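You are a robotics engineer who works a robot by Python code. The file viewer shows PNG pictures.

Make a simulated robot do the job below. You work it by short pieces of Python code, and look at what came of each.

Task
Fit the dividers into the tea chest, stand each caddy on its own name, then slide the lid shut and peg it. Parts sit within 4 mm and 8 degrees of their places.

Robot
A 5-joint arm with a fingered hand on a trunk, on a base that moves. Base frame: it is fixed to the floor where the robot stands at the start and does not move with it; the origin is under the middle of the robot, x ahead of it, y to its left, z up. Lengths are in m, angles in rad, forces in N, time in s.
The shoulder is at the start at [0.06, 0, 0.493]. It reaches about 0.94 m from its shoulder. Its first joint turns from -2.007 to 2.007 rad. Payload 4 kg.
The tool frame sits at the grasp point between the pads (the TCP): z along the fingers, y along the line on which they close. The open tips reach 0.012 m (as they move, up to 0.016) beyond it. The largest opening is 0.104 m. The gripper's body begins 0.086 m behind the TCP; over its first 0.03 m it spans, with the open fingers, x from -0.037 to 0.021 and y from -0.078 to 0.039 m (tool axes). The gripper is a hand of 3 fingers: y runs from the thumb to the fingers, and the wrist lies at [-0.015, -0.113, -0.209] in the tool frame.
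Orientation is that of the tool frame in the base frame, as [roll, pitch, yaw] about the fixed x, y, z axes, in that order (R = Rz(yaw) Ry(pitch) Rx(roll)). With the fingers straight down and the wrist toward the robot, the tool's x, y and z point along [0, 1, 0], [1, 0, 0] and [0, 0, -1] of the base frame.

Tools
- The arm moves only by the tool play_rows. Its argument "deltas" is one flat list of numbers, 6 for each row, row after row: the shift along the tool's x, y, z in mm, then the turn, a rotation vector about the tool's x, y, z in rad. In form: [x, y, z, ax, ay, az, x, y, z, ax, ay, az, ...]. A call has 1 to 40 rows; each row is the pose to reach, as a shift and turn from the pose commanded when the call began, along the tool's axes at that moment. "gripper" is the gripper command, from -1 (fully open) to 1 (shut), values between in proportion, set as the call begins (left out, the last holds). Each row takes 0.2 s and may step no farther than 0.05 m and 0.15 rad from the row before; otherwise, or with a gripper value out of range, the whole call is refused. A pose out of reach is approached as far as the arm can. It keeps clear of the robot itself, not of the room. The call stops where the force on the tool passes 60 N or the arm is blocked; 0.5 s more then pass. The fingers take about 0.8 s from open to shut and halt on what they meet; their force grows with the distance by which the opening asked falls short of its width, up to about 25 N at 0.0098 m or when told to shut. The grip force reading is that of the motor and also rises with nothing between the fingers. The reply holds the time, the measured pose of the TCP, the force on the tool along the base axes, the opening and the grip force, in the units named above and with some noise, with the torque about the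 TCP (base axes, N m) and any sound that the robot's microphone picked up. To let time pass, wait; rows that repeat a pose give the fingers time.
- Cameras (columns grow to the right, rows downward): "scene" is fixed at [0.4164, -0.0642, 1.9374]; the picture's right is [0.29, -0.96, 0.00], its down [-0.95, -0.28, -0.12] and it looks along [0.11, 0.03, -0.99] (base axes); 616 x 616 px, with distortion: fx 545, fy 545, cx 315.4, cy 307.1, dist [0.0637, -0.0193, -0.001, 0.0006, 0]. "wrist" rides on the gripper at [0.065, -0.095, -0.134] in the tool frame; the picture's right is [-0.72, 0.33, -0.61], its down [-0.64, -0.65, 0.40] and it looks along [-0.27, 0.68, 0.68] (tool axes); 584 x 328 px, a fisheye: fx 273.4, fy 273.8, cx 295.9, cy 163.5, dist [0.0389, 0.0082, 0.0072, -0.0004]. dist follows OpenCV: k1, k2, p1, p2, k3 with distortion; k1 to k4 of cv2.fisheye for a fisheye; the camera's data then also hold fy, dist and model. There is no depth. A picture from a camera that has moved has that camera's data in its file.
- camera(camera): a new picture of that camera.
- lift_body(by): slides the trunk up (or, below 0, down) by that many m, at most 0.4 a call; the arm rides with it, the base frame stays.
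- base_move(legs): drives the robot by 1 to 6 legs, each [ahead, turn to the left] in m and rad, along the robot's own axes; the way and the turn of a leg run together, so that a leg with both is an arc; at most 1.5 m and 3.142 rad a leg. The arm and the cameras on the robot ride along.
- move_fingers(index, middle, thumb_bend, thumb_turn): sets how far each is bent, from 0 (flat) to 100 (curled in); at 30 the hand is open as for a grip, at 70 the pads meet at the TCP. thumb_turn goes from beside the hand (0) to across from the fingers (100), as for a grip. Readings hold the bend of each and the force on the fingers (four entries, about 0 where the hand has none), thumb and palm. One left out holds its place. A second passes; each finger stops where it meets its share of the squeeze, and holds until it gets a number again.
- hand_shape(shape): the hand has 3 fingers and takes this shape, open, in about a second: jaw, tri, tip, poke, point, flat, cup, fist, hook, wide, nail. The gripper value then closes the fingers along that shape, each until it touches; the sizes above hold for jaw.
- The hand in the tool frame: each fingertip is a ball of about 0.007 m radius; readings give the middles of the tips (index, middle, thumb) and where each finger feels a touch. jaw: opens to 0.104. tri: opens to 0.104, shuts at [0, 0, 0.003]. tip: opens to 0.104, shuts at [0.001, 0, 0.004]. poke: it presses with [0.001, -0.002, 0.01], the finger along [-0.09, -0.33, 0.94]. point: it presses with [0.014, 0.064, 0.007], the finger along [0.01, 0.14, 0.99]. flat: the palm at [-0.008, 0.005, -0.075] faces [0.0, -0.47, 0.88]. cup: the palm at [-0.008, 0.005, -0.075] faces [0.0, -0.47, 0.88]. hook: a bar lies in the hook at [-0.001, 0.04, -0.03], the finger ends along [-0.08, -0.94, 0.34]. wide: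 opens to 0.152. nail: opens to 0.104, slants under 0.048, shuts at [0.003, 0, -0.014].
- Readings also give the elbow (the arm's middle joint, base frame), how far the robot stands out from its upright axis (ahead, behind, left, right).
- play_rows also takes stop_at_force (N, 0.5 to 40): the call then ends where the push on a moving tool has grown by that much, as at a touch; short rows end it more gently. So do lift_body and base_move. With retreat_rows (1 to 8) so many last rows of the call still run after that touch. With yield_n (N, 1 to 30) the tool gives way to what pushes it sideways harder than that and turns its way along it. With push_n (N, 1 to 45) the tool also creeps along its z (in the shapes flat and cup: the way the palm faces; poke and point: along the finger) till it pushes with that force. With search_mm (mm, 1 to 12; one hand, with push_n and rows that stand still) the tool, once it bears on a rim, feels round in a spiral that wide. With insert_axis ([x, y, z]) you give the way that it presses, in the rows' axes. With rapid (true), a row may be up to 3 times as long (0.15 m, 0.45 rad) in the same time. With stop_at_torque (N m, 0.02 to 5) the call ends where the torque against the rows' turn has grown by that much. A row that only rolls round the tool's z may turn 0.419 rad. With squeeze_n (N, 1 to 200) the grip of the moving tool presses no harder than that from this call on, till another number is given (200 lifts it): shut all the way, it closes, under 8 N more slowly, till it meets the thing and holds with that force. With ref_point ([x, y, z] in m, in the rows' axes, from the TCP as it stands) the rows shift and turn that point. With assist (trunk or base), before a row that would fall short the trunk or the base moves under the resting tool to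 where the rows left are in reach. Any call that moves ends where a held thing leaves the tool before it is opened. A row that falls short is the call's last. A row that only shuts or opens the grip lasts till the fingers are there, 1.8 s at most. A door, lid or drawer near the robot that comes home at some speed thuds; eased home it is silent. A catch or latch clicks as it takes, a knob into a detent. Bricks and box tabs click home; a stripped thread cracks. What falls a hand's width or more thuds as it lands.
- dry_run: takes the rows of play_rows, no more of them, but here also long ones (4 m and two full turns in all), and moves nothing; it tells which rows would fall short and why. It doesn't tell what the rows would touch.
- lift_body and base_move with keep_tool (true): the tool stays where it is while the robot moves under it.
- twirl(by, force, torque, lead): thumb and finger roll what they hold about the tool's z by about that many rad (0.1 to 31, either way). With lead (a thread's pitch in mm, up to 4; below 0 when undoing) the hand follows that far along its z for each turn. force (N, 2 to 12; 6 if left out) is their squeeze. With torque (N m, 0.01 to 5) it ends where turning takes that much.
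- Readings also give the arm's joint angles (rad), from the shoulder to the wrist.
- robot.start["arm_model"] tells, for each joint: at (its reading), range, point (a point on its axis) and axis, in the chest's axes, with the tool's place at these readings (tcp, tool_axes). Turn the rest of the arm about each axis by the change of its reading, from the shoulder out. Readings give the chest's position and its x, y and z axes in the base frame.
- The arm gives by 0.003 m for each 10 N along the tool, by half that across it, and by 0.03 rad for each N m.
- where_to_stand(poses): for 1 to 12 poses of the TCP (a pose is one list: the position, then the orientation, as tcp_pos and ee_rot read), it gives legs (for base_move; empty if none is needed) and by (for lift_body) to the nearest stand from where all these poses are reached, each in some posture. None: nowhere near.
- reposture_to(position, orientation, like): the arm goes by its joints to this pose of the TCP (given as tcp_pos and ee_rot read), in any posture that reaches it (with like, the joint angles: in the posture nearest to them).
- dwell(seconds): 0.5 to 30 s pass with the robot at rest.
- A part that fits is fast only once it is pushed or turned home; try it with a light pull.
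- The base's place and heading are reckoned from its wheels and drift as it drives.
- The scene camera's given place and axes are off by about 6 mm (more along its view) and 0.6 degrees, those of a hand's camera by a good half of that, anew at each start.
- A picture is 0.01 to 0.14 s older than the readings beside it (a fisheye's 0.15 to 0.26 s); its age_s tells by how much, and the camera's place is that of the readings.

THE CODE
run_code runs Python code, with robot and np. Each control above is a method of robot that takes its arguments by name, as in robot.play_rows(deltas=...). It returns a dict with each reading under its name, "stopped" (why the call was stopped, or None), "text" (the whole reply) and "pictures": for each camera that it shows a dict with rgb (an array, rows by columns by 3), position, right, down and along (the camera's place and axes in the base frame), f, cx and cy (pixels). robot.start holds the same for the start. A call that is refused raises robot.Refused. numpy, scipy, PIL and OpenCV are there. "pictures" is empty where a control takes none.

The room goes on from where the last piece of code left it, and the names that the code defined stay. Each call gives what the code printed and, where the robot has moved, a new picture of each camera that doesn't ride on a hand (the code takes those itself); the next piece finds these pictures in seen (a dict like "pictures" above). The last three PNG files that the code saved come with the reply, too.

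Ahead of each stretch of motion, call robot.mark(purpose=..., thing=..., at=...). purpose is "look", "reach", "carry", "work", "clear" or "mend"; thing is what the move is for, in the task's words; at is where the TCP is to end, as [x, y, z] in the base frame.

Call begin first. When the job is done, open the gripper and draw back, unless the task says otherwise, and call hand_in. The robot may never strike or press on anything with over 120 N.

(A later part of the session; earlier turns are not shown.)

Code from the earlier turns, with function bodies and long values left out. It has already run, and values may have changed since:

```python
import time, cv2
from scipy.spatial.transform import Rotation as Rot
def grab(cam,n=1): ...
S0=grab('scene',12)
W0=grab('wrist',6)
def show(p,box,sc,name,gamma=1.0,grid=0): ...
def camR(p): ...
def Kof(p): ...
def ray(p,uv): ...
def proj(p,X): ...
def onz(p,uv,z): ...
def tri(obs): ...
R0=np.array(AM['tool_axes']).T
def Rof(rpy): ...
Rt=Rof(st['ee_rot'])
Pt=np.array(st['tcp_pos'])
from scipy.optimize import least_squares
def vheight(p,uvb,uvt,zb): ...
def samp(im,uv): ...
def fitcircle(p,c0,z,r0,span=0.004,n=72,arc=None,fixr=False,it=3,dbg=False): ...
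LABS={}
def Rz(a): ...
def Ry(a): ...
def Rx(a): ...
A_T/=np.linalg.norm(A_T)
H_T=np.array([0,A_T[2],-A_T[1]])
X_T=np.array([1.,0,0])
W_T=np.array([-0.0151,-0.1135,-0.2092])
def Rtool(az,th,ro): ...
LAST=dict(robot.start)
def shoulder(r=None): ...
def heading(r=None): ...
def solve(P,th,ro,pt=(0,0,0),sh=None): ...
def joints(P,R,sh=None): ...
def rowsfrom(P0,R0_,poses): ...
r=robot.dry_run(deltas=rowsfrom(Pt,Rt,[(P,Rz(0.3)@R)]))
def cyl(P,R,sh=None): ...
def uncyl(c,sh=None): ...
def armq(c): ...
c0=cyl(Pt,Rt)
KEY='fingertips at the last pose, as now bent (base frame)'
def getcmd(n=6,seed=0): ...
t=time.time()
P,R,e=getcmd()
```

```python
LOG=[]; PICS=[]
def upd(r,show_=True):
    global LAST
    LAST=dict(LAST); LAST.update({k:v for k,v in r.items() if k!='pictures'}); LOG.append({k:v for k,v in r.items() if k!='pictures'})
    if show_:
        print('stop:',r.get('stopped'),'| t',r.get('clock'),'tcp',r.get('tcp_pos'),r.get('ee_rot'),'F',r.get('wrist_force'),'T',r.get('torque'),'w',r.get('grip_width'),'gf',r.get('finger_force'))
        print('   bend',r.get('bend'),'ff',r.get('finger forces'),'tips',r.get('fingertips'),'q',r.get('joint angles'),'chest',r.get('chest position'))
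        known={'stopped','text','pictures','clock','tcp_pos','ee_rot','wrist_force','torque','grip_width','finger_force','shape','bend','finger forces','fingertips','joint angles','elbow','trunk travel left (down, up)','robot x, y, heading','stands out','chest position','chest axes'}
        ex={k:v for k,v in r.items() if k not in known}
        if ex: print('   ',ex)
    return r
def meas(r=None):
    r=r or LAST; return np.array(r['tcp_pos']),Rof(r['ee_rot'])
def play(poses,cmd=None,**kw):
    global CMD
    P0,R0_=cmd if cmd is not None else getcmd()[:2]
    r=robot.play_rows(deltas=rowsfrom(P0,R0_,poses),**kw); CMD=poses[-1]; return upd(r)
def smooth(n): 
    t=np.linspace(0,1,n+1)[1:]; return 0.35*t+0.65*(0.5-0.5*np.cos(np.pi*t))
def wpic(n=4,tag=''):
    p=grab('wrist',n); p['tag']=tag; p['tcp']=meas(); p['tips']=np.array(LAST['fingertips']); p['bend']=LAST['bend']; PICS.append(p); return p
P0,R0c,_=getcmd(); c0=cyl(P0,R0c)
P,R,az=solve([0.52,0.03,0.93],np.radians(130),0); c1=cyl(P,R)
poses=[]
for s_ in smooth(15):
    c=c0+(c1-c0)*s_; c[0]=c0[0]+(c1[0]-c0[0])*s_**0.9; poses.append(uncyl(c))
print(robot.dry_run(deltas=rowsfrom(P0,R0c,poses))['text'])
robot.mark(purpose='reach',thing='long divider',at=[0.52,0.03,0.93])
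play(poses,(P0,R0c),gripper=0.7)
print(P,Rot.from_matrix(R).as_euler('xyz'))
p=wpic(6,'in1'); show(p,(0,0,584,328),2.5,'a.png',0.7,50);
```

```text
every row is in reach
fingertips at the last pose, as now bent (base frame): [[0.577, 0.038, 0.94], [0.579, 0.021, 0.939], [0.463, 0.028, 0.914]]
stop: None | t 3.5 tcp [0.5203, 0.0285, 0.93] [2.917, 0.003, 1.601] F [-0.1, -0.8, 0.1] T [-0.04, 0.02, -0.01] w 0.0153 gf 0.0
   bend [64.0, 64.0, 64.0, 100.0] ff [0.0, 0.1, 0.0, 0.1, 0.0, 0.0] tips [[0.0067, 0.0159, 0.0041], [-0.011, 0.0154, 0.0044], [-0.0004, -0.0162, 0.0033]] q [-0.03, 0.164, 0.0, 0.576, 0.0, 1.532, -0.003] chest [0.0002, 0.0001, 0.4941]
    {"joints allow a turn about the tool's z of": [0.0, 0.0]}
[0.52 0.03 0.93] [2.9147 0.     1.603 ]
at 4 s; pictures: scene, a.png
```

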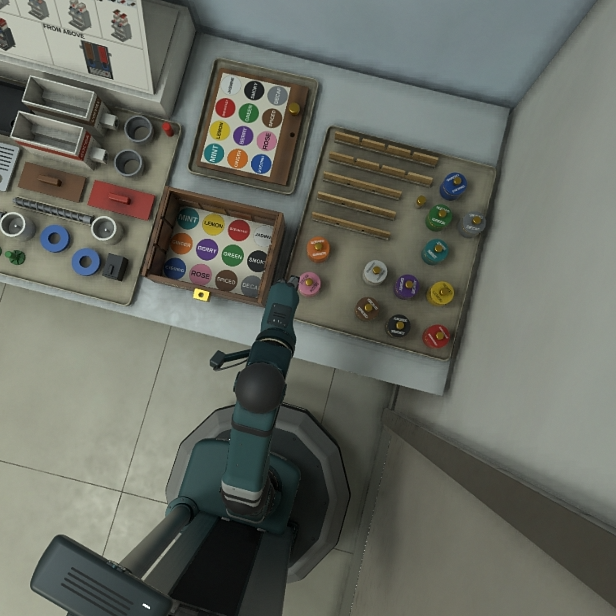

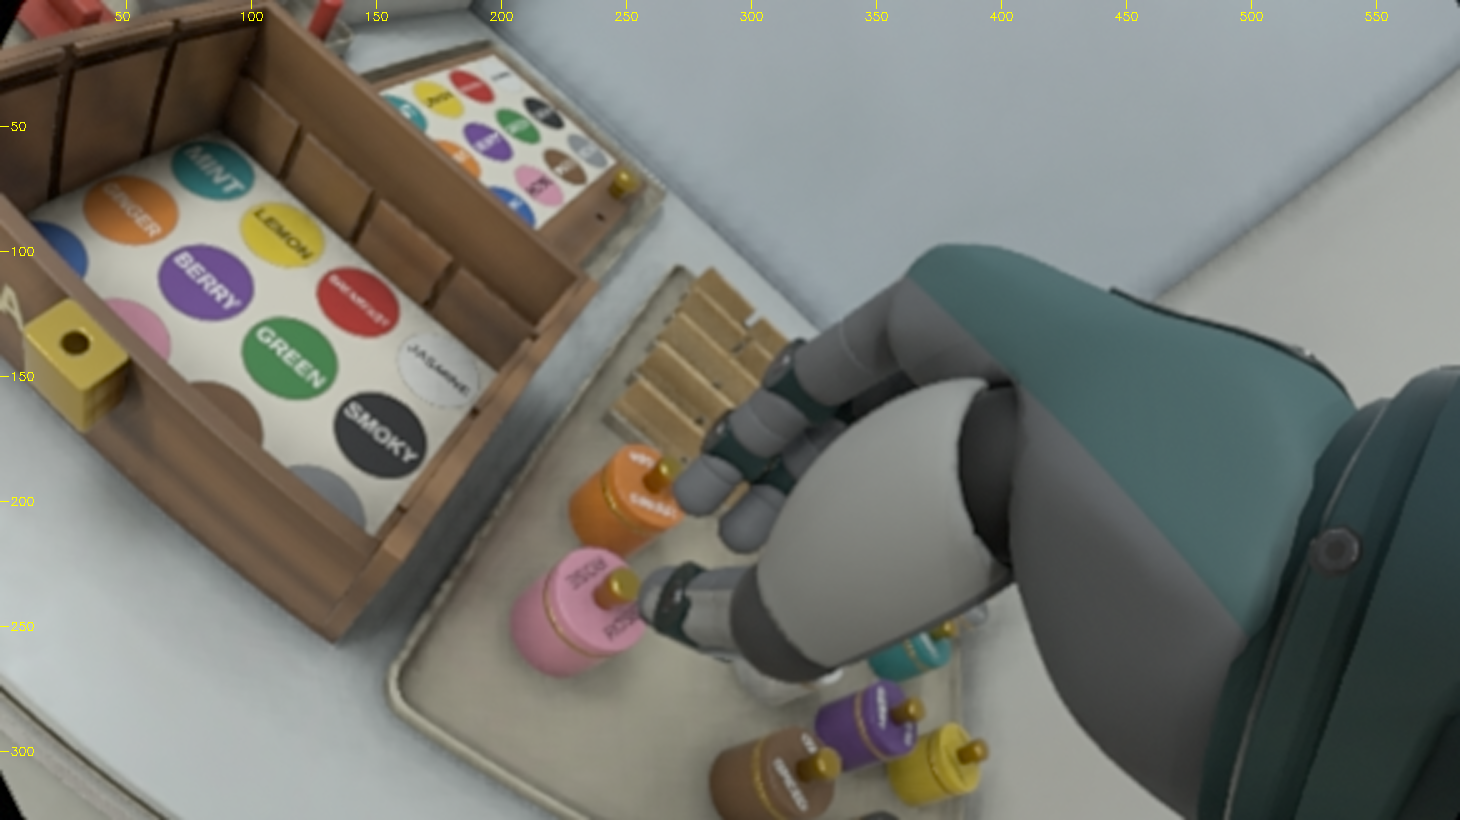

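```python
W1=PICS[-1]; S1=grab('scene',8)
show(W1,(0,0,250,270),5.5,'a.png',0.6,10)
show(W1,(230,95,380,280),7,'b.png',0.6,10)
show(S1,(205,265,330,415),8,'c.png',0.6,10)
P,R=meas(); tips=np.array(LAST['fingertips']); print(proj(W1,P+tips@R.T),proj(S1,P+tips@R.T))
print(R.T@(W1['position']-P), R.T@camR(W1))
```

```text
[[285.7095 194.1703]
 [303.6825 210.168 ]
 [276.6058 238.2586]] [[282.59   294.661 ]
 [291.6889 297.3246]
 [282.0154 312.199 ]]
[ 0.0646 -0.0945 -0.1345] [[-0.719  -0.6415 -0.2674]
 [ 0.329  -0.653   0.6821]
 [-0.6122  0.4025  0.6806]]
at 4 s; pictures: a.png, b.png, c.png
```

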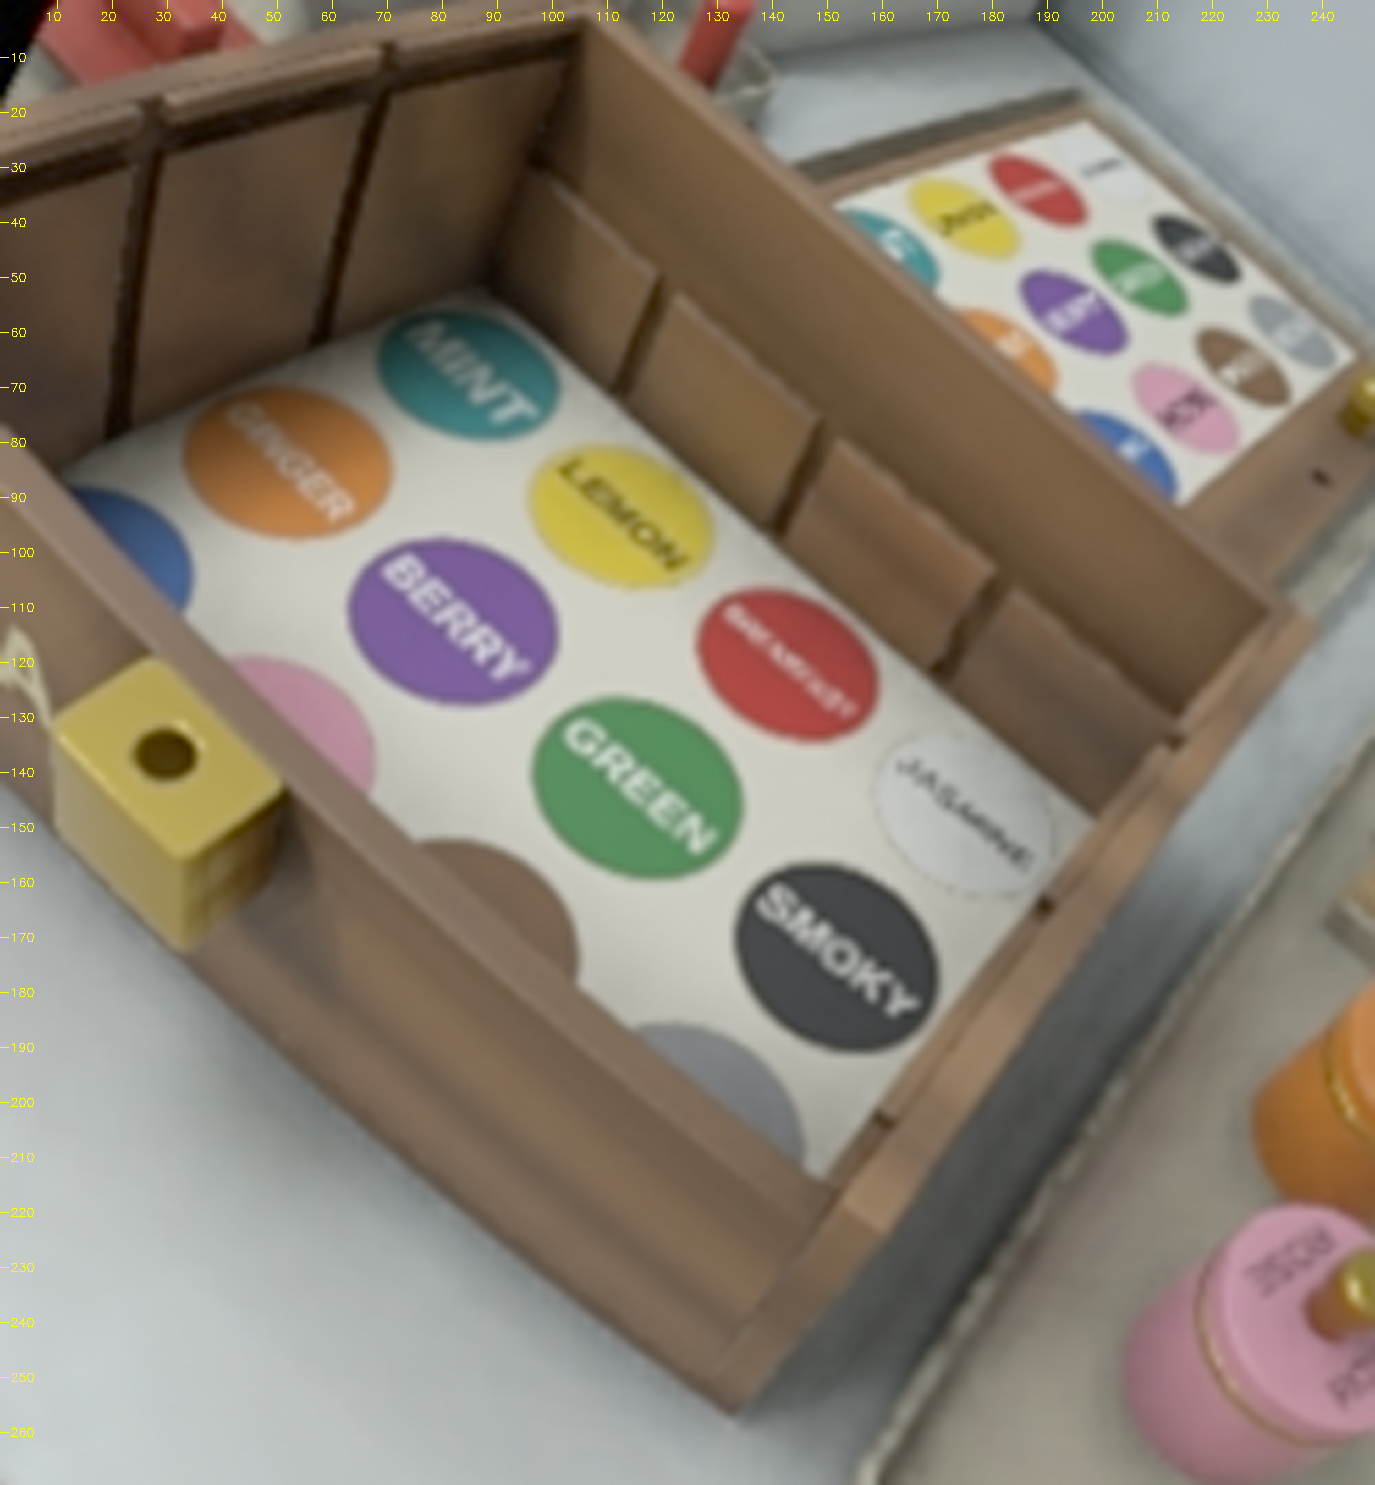

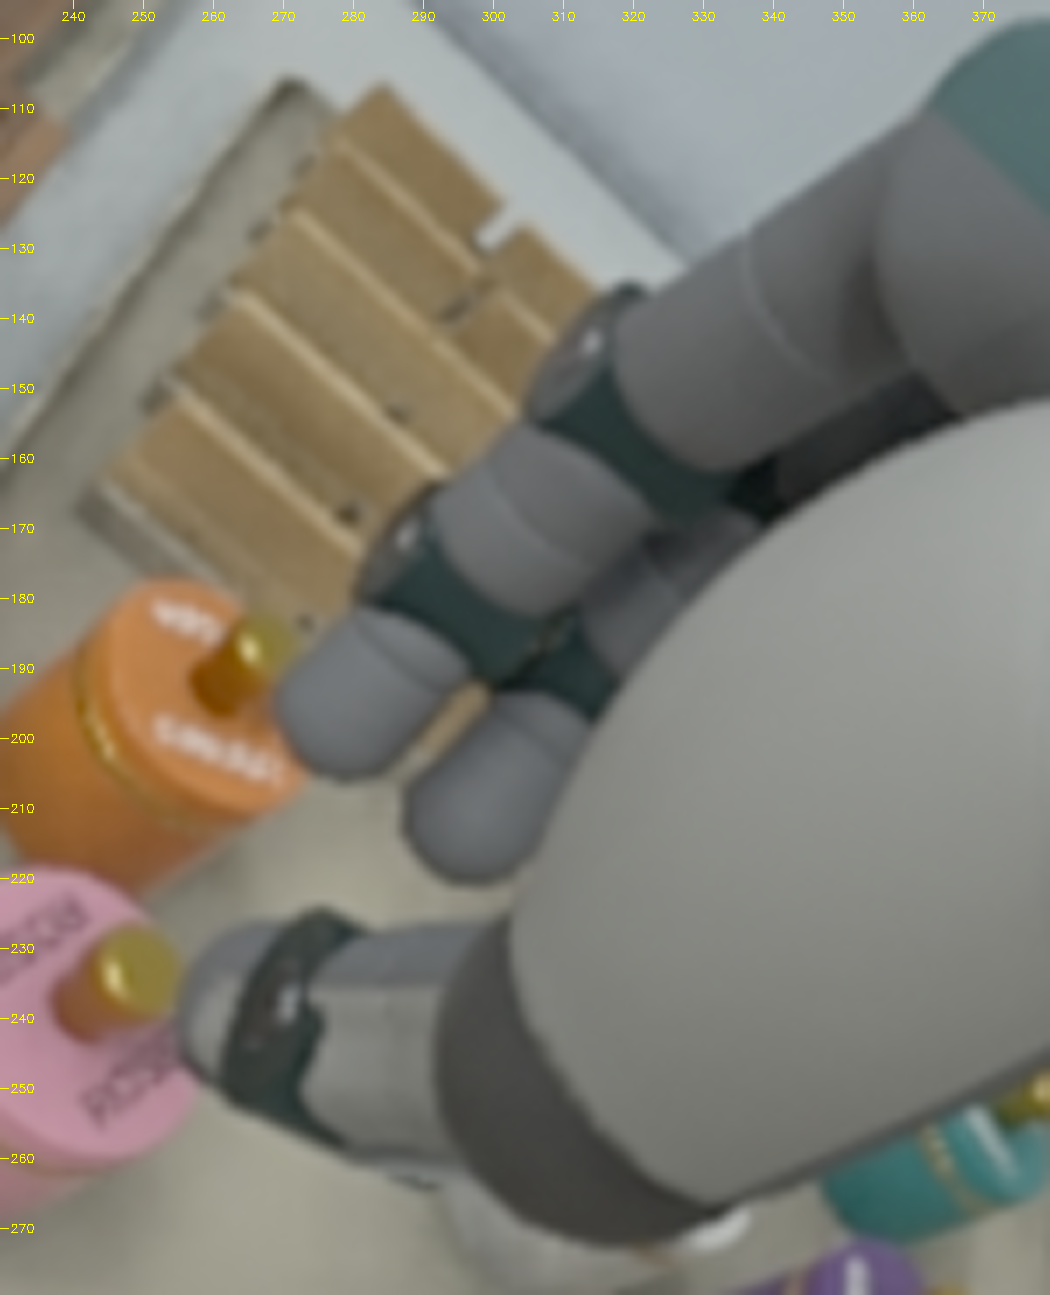

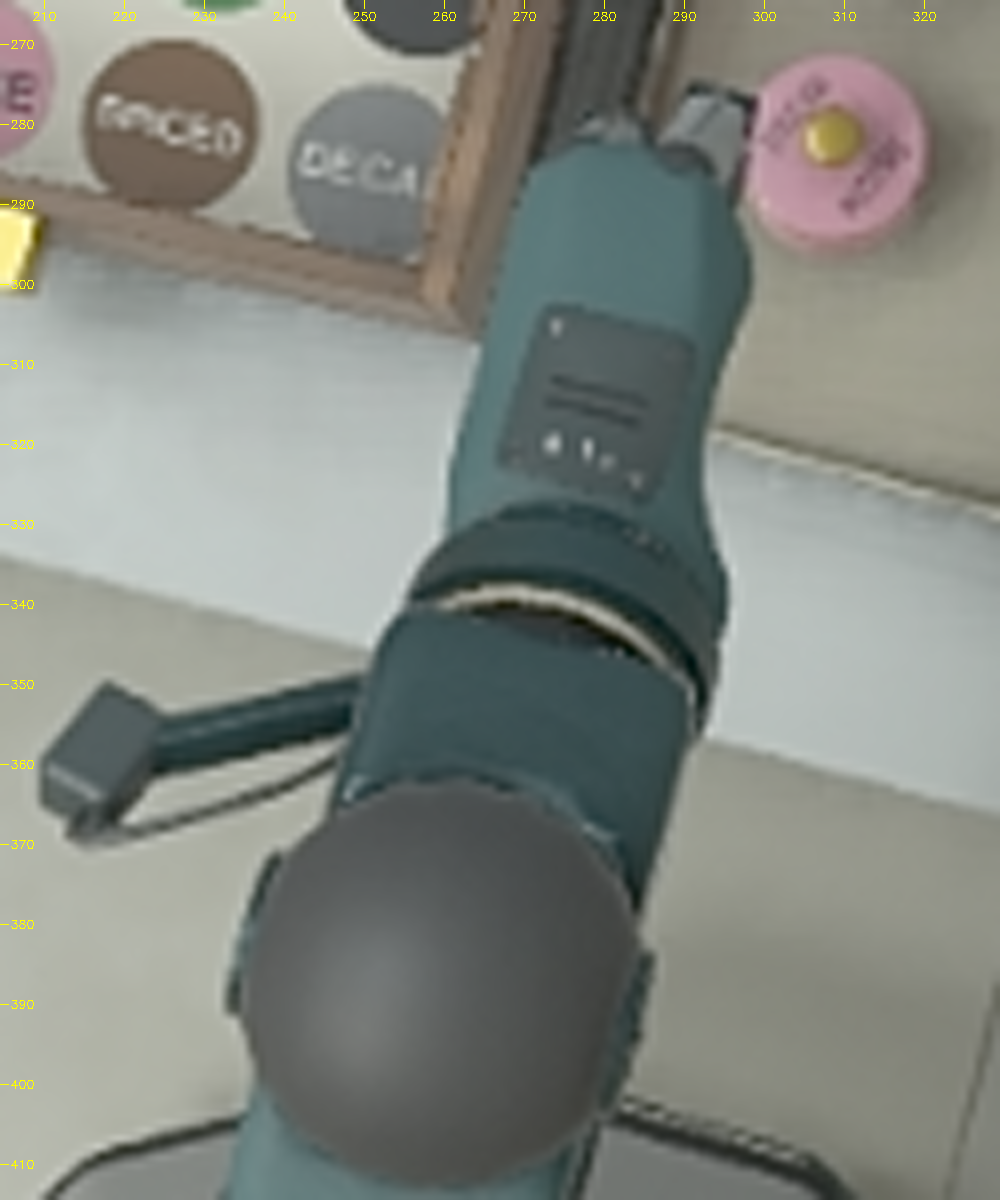

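```python
robot.mark(purpose='reach',thing='long divider',at=[0.655,0.03,1.08])
upd(robot.lift_body(by=0.15))
W2=wpic(6,'in2'); show(W2,(0,0,584,328),2,'a.png',0.7,50)
ps=[robot.camera(camera='wrist')['pictures']['wrist'] for i in range(3)]
for p in ps: print(p['position'],p['along'])
```

```text
stop: None | t 5.8 tcp [0.5206, 0.0304, 1.0795] [2.917, 0.001, 1.602] F [0.3, -0.5, 0.8] T [-0.01, -0.02, -0.03] w 0.0153 gf 0.1
   bend [64.0, 64.0, 64.0, 100.0] ff [0.0, 0.0, 0.1, 0.1, 0.1, 0.1] tips [[0.0067, 0.0159, 0.0041], [-0.011, 0.0154, 0.0044], [-0.0004, -0.0162, 0.0033]] q [-0.031, 0.152, 0.0, 0.599, 0.0, 1.52, 0.0] chest [0.0007, 0.0004, 0.6434]
[0.3959 0.0895 1.1898] [ 0.8255 -0.2428 -0.5095]
[0.3959 0.0895 1.1898] [ 0.8255 -0.2428 -0.5095]
[0.3959 0.0895 1.1898] [ 0.8255 -0.2428 -0.5095]
at 6 s; pictures: scene, a.png
```

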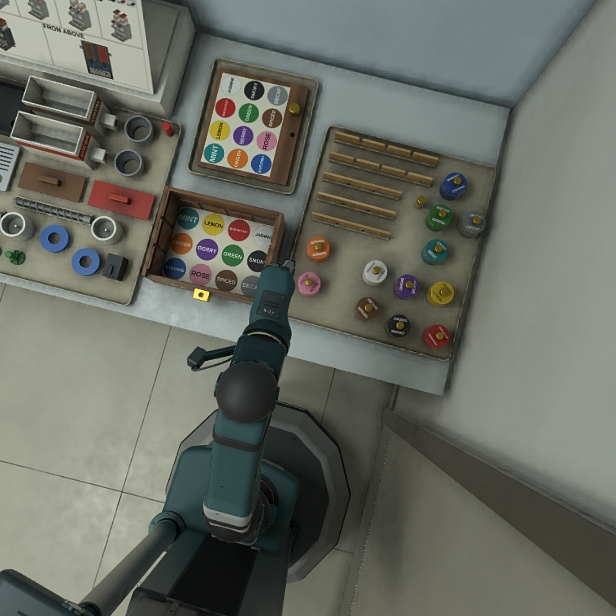

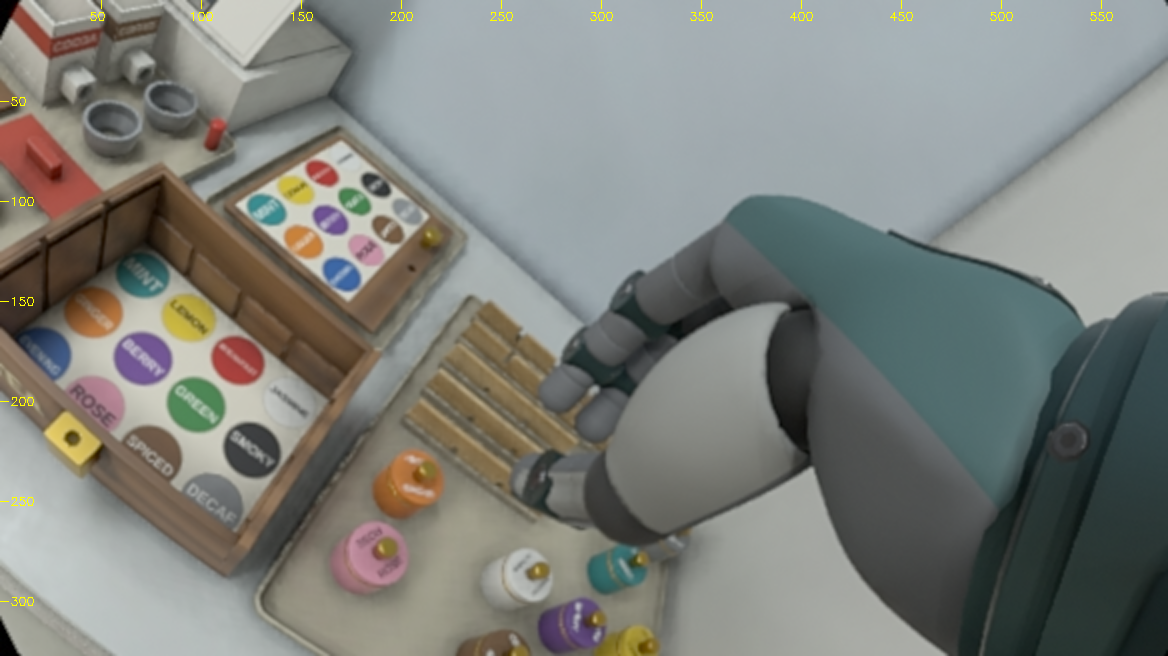

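```python
LIDL=dict(jasmine=(230.5,84.5),smoky=(253.8,90),decaf=(277,95.3),breakfast=(224.8,107.5),green=(248.3,112.6),spiced=(271.6,117.7),lemon=(219.2,130),berry=(242.8,135.3),rose=(266.3,140.5),mint=(213.6,153),ginger=(237,158.3),evening=(260.6,163.5))
OBS={}  # (picname, point) -> uv
CAM={'S':S0,'W0':W0,'W1':W1,'W2':W2}
W0['tcp']=(Pt,Rt)
def circ_obs(cn,name,c0,z,r0,tol=0.0005,span=0.004,arc=None,p=None):
    p=p or CAM[cn]; c,r,e=fitcircle(p,c0,z,r0,span=span,it=4,arc=arc)
    uv=proj(p,[c[0],c[1],z])[0]; ok=e<tol and abs(r-r0)<0.0016
    if ok: OBS[cn,name]=uv
    return c,r,e,ok
LIDS={}
for n,uv in LIDL.items():
    c,r,e,ok=circ_obs('S','lid_'+n,onz(S0,uv,0.76)[0],0.76,0.0228); LIDS[n]=c; print(n,c,round(r,4),round(e,5),ok)
for n in LABS:
    if n not in('jasmine','decaf'): circ_obs('S','ch_'+n,LABS[n],0.758,0.0244)
for cn in ['W1','W2']:
    uv=dict(W1=(115.5,143),W2=(98,202))[cn]; off=onz(CAM[cn],uv,0.758)[0][:2]-LABS['green']; print(cn,off)
    for n in LABS:
        c,r,e,ok=circ_obs(cn,'ch_'+n,LABS[n]+off,0.758,0.0244); print(n,c-LABS[n],round(r,4),round(e,5),ok)
```

```text
jasmine [0.9829 0.3068] 0.0238 0.00107 False
smoky [0.9839 0.2513] 0.0228 0.00023 True
decaf [0.9877 0.1972] 0.023 0.00035 True
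breakfast [0.9261 0.3013] 0.0228 0.00028 True
green [0.9299 0.2472] 0.0228 0.00022 True
spiced [0.9336 0.1936] 0.0228 0.00022 True
lemon [0.8721 0.2974] 0.0233 0.0003 True
berry [0.8758 0.2435] 0.0229 0.00023 True
rose [0.8797 0.1895] 0.0232 0.00035 True
mint [0.8181 0.2935] 0.0227 0.00027 True
ginger [0.8217 0.2396] 0.023 0.00022 True
evening [0.8255 0.1858] 0.0229 0.00024 True
W1 [-0.0066  0.0069]
mint [-0.0038  0.0115] 0.0251 0.00021 True
lemon [-0.0038  0.0094] 0.0254 0.00025 True
breakfast [-0.0038  0.0074] 0.025 0.00016 True
jasmine [-0.0054  0.0078] 0.0239 0.00053 False
ginger [-0.0059  0.0116] 0.0253 0.00011 True
berry [-0.0058  0.0092] 0.025 7e-05 True
green [-0.0056  0.0073] 0.025 0.00011 True
smoky [-0.0057  0.005 ] 0.0248 9e-05 True
evening [-0.0112  0.0122] 0.0283 0.00106 False
rose [-0.0091  0.0098] 0.0272 0.00108 False
spiced [-0.0075  0.0071] 0.0251 0.00043 True
decaf [-0.0068  0.0066] 0.0249 0.00081 False
W2 [-0.0075  0.001 ]
mint [-0.0058  0.0032] 0.0245 0.00026 True
lemon [-0.0061  0.0023] 0.025 0.00029 True
breakfast [-0.0064  0.0014] 0.0244 0.0002 True
jasmine [-0.0063 -0.0006] 0.0256 0.00127 False
ginger [-0.0069  0.0039] 0.0249 0.00019 True
berry [-0.0071  0.0026] 0.0246 0.00015 True
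green [-0.0074  0.0016] 0.0246 0.00015 True
smoky [-0.0079  0.0004] 0.0244 0.00017 True
evening [-0.0075  0.0038] 0.0244 0.0004 True
rose [-0.0078  0.0027] 0.0251 0.00037 True
spiced [-0.0085  0.0017] 0.0247 0.0002 True
decaf [-0.0086  0.0023] 0.0248 0.00043 True
at 6 s; pictures: none, as the robot has not moved
```

```python
GRID=dict(mint=(1,1.5),lemon=(1,.5),breakfast=(1,-.5),jasmine=(1,-1.5),ginger=(0,1.5),berry=(0,.5),green=(0,-.5),smoky=(0,-1.5),evening=(-1,1.5),rose=(-1,.5),spiced=(-1,-.5),decaf=(-1,-1.5))
for k in [('W1','ch_spiced'),('W2','ch_decaf')]: OBS.pop(k,None)
for cn in ['W1','W2']:
    uv=dict(W1=(195,56.5),W2=(164.7,110))[cn]; off=onz(CAM[cn],uv,0.76)[0][:2]-LIDS['berry']
    for n in LIDS:
        if n=='jasmine' or (cn=='W1' and n in('mint','ginger','evening')): continue
        c,r,e,ok=circ_obs(cn,'lid_'+n,LIDS[n]+off,0.76,0.0229,tol=0.0008,span=0.006); print(cn,n,c-LIDS[n],round(r,4),round(e,5),ok)
for n,a,b in [('k_red',(439.5,335.3),(37.2,101.5)),('k_yel',(443.5,291.3),(14.8,68)),('k_grey',(476.3,220.3),(12.3,24.6)),('corner',(442.5,395.5),(81.2,181))]:
    OBS['S',n]=np.array(a); OBS['W0',n]=np.array(b)
EPO={'W0':0,'W1':0,'W2':0}
SIG={}
def applyd(p,dpos,dR):
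    q=dict(p); R=dR@camR(p); q['position']=dpos; q['right'],q['down'],q['along']=R.T; return q
def corrected(cn,par):
    p=CAM[cn]
    if cn[0]=='S':
        d=par['S']; return applyd(p,p['position']+d[:3],Rot.from_rotvec(d[3:]).as_matrix())
    return corrw(p,par,par.get('n'+cn),par.get('E%d'%EPO[cn]))
def corrw(p,par,n=None,e=None):
    Rc=camR(p); m=par['M']; pos=p['position']+Rc@m[:3]; dR=Rot.from_rotvec(Rc@m[3:]).as_matrix()
    if n is not None:
        Rn=Rot.from_rotvec(n[3:]).as_matrix(); T=p['tcp'][0]; pos=T+Rn@(pos-T)+n[:3]; dR=Rn@dR
    if e is not None:
        Re=Rz(e[2]); pos=Re@pos+np.array([e[0],e[1],0]); dR=Re@dR
    return applyd(p,pos,dR)
def point(name,par):
    if name[:3]=='ch_' or name[:4]=='lid_':
        g=par['CH' if name[0]=='c' else 'LID']; u,v=GRID[name.split('_')[1]]
        return g[:3]+Rz(g[3])@np.array([u*g[4],v*g[4],0])
    return par['p'+name]
PAR={'S':np.zeros(6),'M':np.zeros(6),'CH':np.array([0.6076,0.2135,0.758,0.06,0.0578]),'LID':np.array([0.903,0.245,0.76,0.07+np.pi/2,0.054])}
EXTRA=[]
def ba(verbose=True):
    cams=sorted({c for c,_ in OBS}); names=sorted({n for _,n in OBS})
    for n in names:
        if not(n[:3]=='ch_' or n[:4]=='lid_') and 'p'+n not in PAR:
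            PAR['p'+n]=tri([(corrected(c,PAR),OBS[c,n]) for c in cams if (c,n) in OBS])[0]
    for c in cams:
        if c[0]=='W':
            PAR.setdefault('n'+c,np.zeros(6))
            if EPO[c]>0: PAR.setdefault('E%d'%EPO[c],np.zeros(3))
    keys=list(PAR); sz=[len(PAR[k]) for k in keys]; ix=np.cumsum([0]+sz)
    un=lambda x:{k:x[ix[i]:ix[i+1]] for i,k in enumerate(keys)}
    bycam={c:[n for n in names if (c,n) in OBS] for c in cams}
    def res(x,det=False):
        par=un(x); out=[]; D={}
        X={n:point(n,par) for n in names}
        for c in cams:
            e=proj(corrected(c,par),[X[n] for n in bycam[c]])-np.array([OBS[c,n] for n in bycam[c]]); D[c]=e
            sg=np.array([SIG.get((c,n),(0.12 if c[0]=='S' else 0.2) if (n[:3]=='ch_' or n[:4]=='lid_') else 0.5) for n in bycam[c]])
            out.append((e/sg[:,None]).ravel())
            if c[0]=='W': out.append(par['n'+c]/np.array([.0006]*3+[.0015]*3))
        out.append(par['S']/np.array([.005,.005,.008,.007,.007,.007])); out.append(par['M']/np.array([.003]*3+[.004]*3))
        for k in keys:
            if k[0]=='E': out.append(par[k]/np.array([.02,.02,.03]))
        for f in EXTRA: out.append(np.atleast_1d(f(par)))
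        return D if det else np.concatenate(out)
    s=least_squares(res,np.concatenate([PAR[k] for k in keys]),x_scale='jac',loss='soft_l1',f_scale=2.5)
    PAR.update(un(s.x)); sd=un(np.sqrt(np.diag(np.linalg.pinv(s.jac.T@s.jac))))
    if verbose:
        print('cost',s.cost,len(s.fun))
        for c,e in res(s.x,True).items(): print(c,len(e),'rms',round(float(np.sqrt((e**2).mean())),2),'max',round(float(abs(e).max()),2),bycam[c][int(np.argmax(abs(e).max(1)))],PAR.get('n'+c,''))
        for k in keys:
            if k[0] not in 'np': print(k,PAR[k],'+-',sd[k])
    return sd
tipS=Pt+Rt@np.array(robot.start['fingertips'][0])
EXTRA.append(lambda par:(proj(corrected('S',par),tipS)[0]-np.array([425.8,540]))/1.5)
sd=ba()
for k in PAR:
    if k[0]=='p': print(k,PAR[k],sd[k])
SC=corrected('S',PAR)
print(onz(SC,[(442.5,395.5),(0,282)],PAR['pcorner'][2]))
```

```text
W1 smoky [0.0146 0.0113] 0.023 0.00071 True
W1 decaf [0.0152 0.0085] 0.0239 0.00145 False
W1 breakfast [0.0126 0.0136] 0.023 0.00048 True
W1 green [0.0123 0.0112] 0.0232 0.00041 True
W1 spiced [0.0127 0.0086] 0.0228 0.00058 True
W1 lemon [0.0107 0.0141] 0.024 0.00088 False
W1 berry [0.0102 0.0112] 0.0235 0.00042 True
W1 rose [0.0101 0.0084] 0.0242 0.00096 False
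W2 smoky [0.0036 0.0008] 0.0222 0.00058 True
W2 decaf [ 0.0065 -0.0021] 0.0255 0.00079 False
W2 breakfast [0.0034 0.0027] 0.0224 0.00039 True
W2 green [0.003  0.0016] 0.023 0.00034 True
W2 spiced [0.0027 0.0002] 0.0228 0.00038 True
W2 lemon [0.0022 0.0033] 0.0231 0.0005 True
W2 berry [0.0014 0.0017] 0.0229 0.00041 True
W2 rose [0.0015 0.0008] 0.0236 0.00066 True
W2 mint [0.0006 0.0034] 0.0231 0.00037 True
W2 ginger [0.0005 0.002 ] 0.0232 0.00027 True
W2 evening [-0.0003  0.0003] 0.0232 0.00034 True
cost 18.391800296411184 154
S 25 rms 0.06 max 0.24 corner 
W0 4 rms 0.1 max 0.25 corner [-0.0001 -0.      0.     -0.0001  0.0001  0.0001]
W1 12 rms 0.05 max 0.1 lid_smoky [ 0.0002 -0.0015  0.     -0.0011 -0.0013 -0.003 ]
W2 20 rms 0.09 max 0.28 ch_evening [-0.0001  0.0015 -0.      0.0011  0.0015  0.003 ]
S [-0.0022  0.0004 -0.0021  0.0015  0.0061 -0.0003] +- [0.003  0.0032 0.0045 0.0029 0.0027 0.0032]
M [ 0.0021 -0.0005  0.0026  0.0003 -0.     -0.0017] +- [0.0024 0.0024 0.002  0.0026 0.0025 0.0023]
CH [0.5958 0.2118 0.7712 0.0608 0.057 ] +- [0.0023 0.0027 0.004  0.0033 0.0003]
LID [0.8842 0.2413 0.7784 1.6395 0.053 ] +- [0.0038 0.0033 0.0041 0.0034 0.0003]
pcorner [ 0.438  -0.3331  0.7618] [0.002  0.003  0.0044]
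pk_grey [ 0.8022 -0.2913  0.8267] [0.0034 0.0029 0.0041]
pk_red [ 0.5509 -0.282   0.8264] [0.0023 0.0026 0.0038]
pk_yel [ 0.6403 -0.2664  0.8256] [0.0026 0.0026 0.0038]
[[ 0.4377 -0.3336  0.7618]
 [ 0.3993  0.6414  0.7618]]
at 6 s; pictures: none, as the robot has not moved
```

```python
W2['cmd']=getcmd()[:2]
robot.mark(purpose='reach',thing='long divider',at=[0.65,0.03,1.08])
upd(robot.base_move(legs=[[0.13,0.0]]))
W3=wpic(6,'in3'); W3['cmd']=getcmd()[:2]; print(W3['cmd'][0],Rot.from_matrix(W3['cmd'][1]).as_euler('xyz'))
S2=grab('scene',6)
if not LAST['stopped']:
    upd(robot.lift_body(by=0.4,keep_tool=True))
    W4=wpic(6,'in4'); W4['cmd']=getcmd()[:2]; print(W4['cmd'][0],Rot.from_matrix(W4['cmd'][1]).as_euler('xyz'))
    show(W4,(0,0,584,328),2,'a.png',0.7,50)
print(LAST['text'])
```

```text
stop: None | t 7.2 tcp [0.6537, 0.0303, 1.0783] [2.917, 0.001, 1.604] F [0.6, 0.3, -0.4] T [0.01, 0.01, -0.01] w 0.0153 gf 0.0
   bend [64.0, 64.0, 64.0, 100.0] ff [0.1, 0.0, 0.1, 0.0, 0.1, 0.1] tips [[0.0067, 0.0159, 0.0041], [-0.011, 0.0154, 0.0044], [-0.0004, -0.0162, 0.0033]] q [-0.031, 0.154, 0.0, 0.595, 0.0, 1.522, 0.0] chest [0.1321, 0.001, 0.6434]
[0.6514 0.0306 1.0801] [2.9173 0.0001 1.6033]
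stop: None | t 13.5 tcp [0.6518, 0.031, 1.0795] [2.917, 0.001, 1.604] F [0.1, 0.3, 0.0] T [-0.01, 0.0, 0.03] w 0.0153 gf 0.0
   bend [64.0, 64.0, 64.0, 100.0] ff [0.1, 0.0, 0.0, 0.0, 0.1, 0.1] tips [[0.0067, 0.0159, 0.0041], [-0.011, 0.0154, 0.0044], [-0.0004, -0.0162, 0.0033]] q [-0.033, -0.201, 0.0, 2.232, 0.0, 0.241, 0.0] chest [0.1322, 0.0008, 1.0409]
[0.6514 0.0306 1.0801] [2.9173 0.0001 1.6033]
clock: 13.5
tcp_pos: [0.6518, 0.031, 1.0795]
ee_rot: [2.917, 0.001, 1.604]
wrist_force: [0.1, 0.3, 0.0]
torque: [-0.01, 0.0, 0.03]
grip_width: 0.0153
finger_force: 0.0
shape: jaw
bend: [64.0, 64.0, 64.0, 100.0]
finger forces: [0.1, 0.0, 0.0, 0.0, 0.1, 0.1]
fingertips: [[0.0067, 0.0159, 0.0041], [-0.011, 0.0154, 0.0044], [-0.0004, -0.0162, 0.0033]]
joint angles: [-0.033, -0.201, 0.0, 2.232, 0.0, 0.241, 0.0]
elbow: [0.1622, 0.0015, 1.3818]
trunk travel left (down, up): [-0.557, 0.433]
robot x, y, heading: [0.1301, 0.0016, 0.001]
stands out: [0.567, 0.286, 0.326, 0.326]
chest position: [0.1322, 0.0008, 1.0409]
chest axes: [[1.0, 0.0002, -0.0001], [-0.0002, 1.0, -0.0001], [0.0001, 0.0001, 1.0]]
at 14 s; pictures: scene, a.png
```

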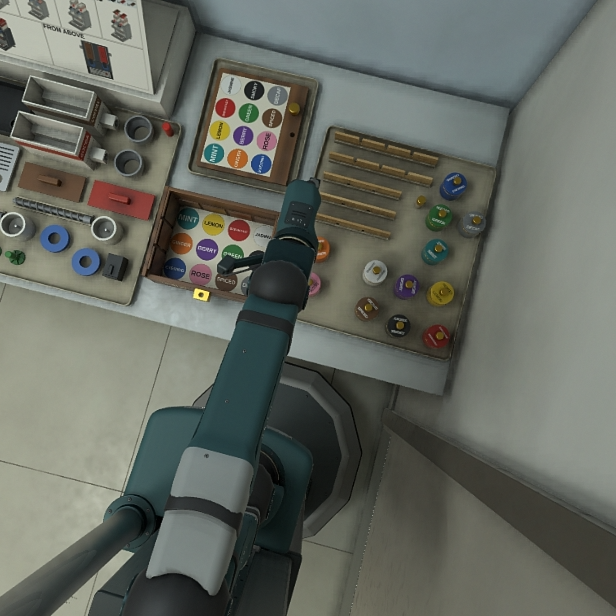

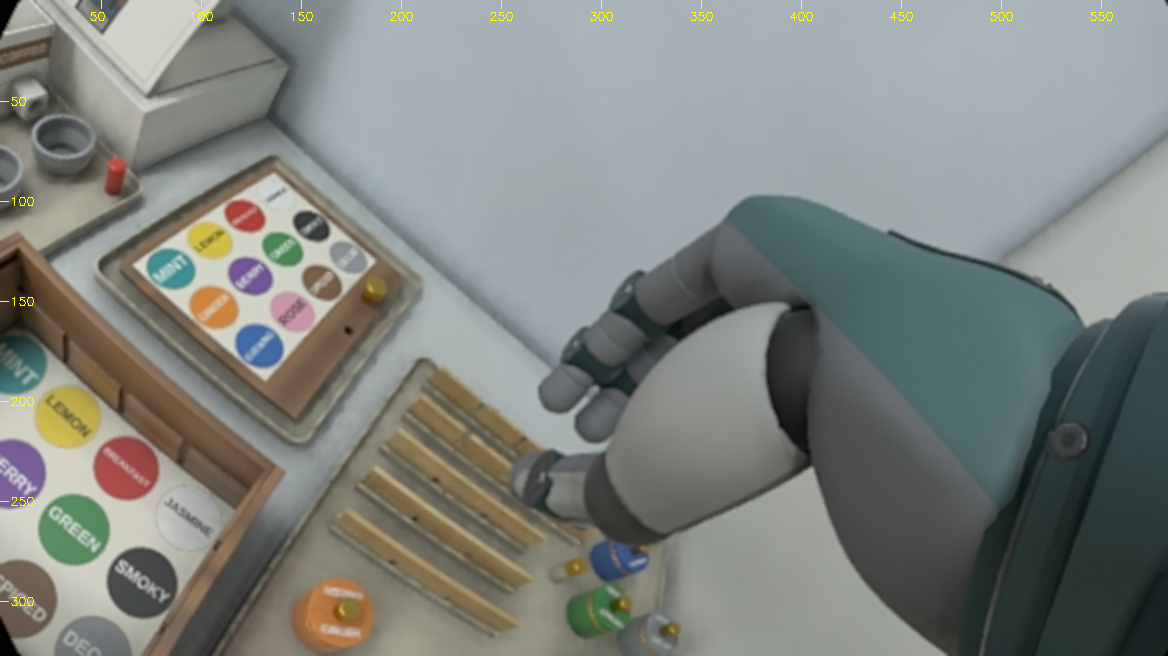

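```python
CAM['W3']=W3; CAM['W4']=W4; EPO['W3']=1; EPO['W4']=1; PAR['E1']=np.zeros(3)
def autolabels(cn,names,tol=0.0005,verbose=False,off=None):
    p=corrected(cn,PAR); got=[]
    for n in names:
        X=point(n,PAR); r0=0.0244/0.0578*PAR['CH'][4] if n[0]=='c' else 0.0229/0.054*PAR['LID'][4]
        uv=proj(p,X+r0*np.array([[1,0,0],[-1,0,0],[0,1,0],[0,-1,0],[0,0,0]]))
        H,W=p['rgb'].shape[:2]
        if uv[-1,0]<3 or uv[-1,1]<3 or uv[-1,0]>W-4 or uv[-1,1]>H-4: continue
        c,r,e,ok=circ_obs(cn,n,X[:2]+(0 if off is None else off),X[2],r0,tol=tol,span=0.004,p=p)
        if ok: got.append(n)
        if verbose: print(cn,n,c-X[:2],round(r,4),round(e,5),ok)
    return got
CHN=['ch_'+n for n in GRID]; LDN=['lid_'+n for n in GRID if n!='jasmine']
for cn in ['W3','W4']:
    print(autolabels(cn,['ch_lemon','ch_breakfast','ch_green','ch_smoky']+LDN,verbose=(cn=='W4')))
sd=ba()
show(W4,(155,170,345,328),8,'a.png',0.7,10)
show(W4,(40,70,220,230),8,'b.png',0.7,10)
```

```text
['ch_lemon', 'ch_breakfast', 'ch_green', 'ch_smoky', 'lid_mint', 'lid_lemon', 'lid_breakfast', 'lid_ginger', 'lid_berry', 'lid_green', 'lid_smoky', 'lid_evening', 'lid_rose', 'lid_spiced']
W4 ch_lemon [ 0.0002 -0.0017] 0.0242 0.00017 True
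W4 ch_breakfast [ 0.0002 -0.0016] 0.0238 9e-05 True
W4 ch_green [ 0.0001 -0.0016] 0.0239 6e-05 True
W4 ch_smoky [ 0.     -0.0014] 0.0237 7e-05 True
W4 lid_mint [-0.0019 -0.0009] 0.0238 0.00073 False
W4 lid_lemon [-0.0011 -0.0011] 0.0237 0.00107 False
W4 lid_breakfast [-0.0003 -0.0026] 0.0217 0.00026 True
W4 lid_ginger [-0.0002 -0.002 ] 0.0221 0.0002 True
W4 lid_berry [-0.0007 -0.0023] 0.022 0.00026 True
W4 lid_green [-0.0007 -0.0022] 0.022 0.00029 True
W4 lid_smoky [-0.0012 -0.0025] 0.0216 0.00028 True
W4 lid_evening [-0.0003 -0.0018] 0.022 0.00019 True
W4 lid_rose [-0.0007 -0.0019] 0.0224 0.00034 True
W4 lid_spiced [-0.0011 -0.0021] 0.0218 0.00033 True
W4 lid_decaf [-0.0012 -0.0028] 0.0226 0.00073 False
['ch_lemon', 'ch_breakfast', 'ch_green', 'ch_smoky', 'lid_breakfast', 'lid_ginger', 'lid_berry', 'lid_green', 'lid_smoky', 'lid_evening', 'lid_rose', 'lid_spiced']
cost 23.493720713655343 221
S 25 rms 0.06 max 0.24 corner 
W0 4 rms 0.1 max 0.25 corner [-0.0001 -0.      0.     -0.0001  0.0001  0.0001]
W1 12 rms 0.05 max 0.1 lid_smoky [ 0.0001 -0.0015 -0.     -0.001  -0.001  -0.003 ]
W2 20 rms 0.09 max 0.28 ch_evening [-0.0001  0.0015 -0.0001  0.0011  0.0017  0.003 ]
W3 14 rms 0.06 max 0.12 lid_evening [ 0.0005 -0.0003 -0.0004 -0.0013  0.     -0.0006]
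W4 12 rms 0.06 max 0.13 lid_breakfast [-0.0005  0.0003  0.0005  0.0012 -0.0004  0.0006]
S [-0.0016  0.0002 -0.0026  0.0016  0.0068 -0.0003] +- [0.0029 0.0031 0.0041 0.0028 0.0025 0.0032]
M [ 0.0021 -0.0005  0.0024  0.0001  0.0002 -0.0019] +- [0.0024 0.0023 0.002  0.0024 0.0023 0.0022]
CH [0.5955 0.2116 0.7714 0.0607 0.057 ] +- [0.0021 0.0026 0.0039 0.0033 0.0003]
LID [0.8836 0.241  0.7786 1.6391 0.0529] +- [0.0034 0.0032 0.004  0.0034 0.0003]
E1 [ 0.0003 -0.      0.0012] +- [0.001  0.0016 0.0019]
at 14 s; pictures: a.png, b.png
```

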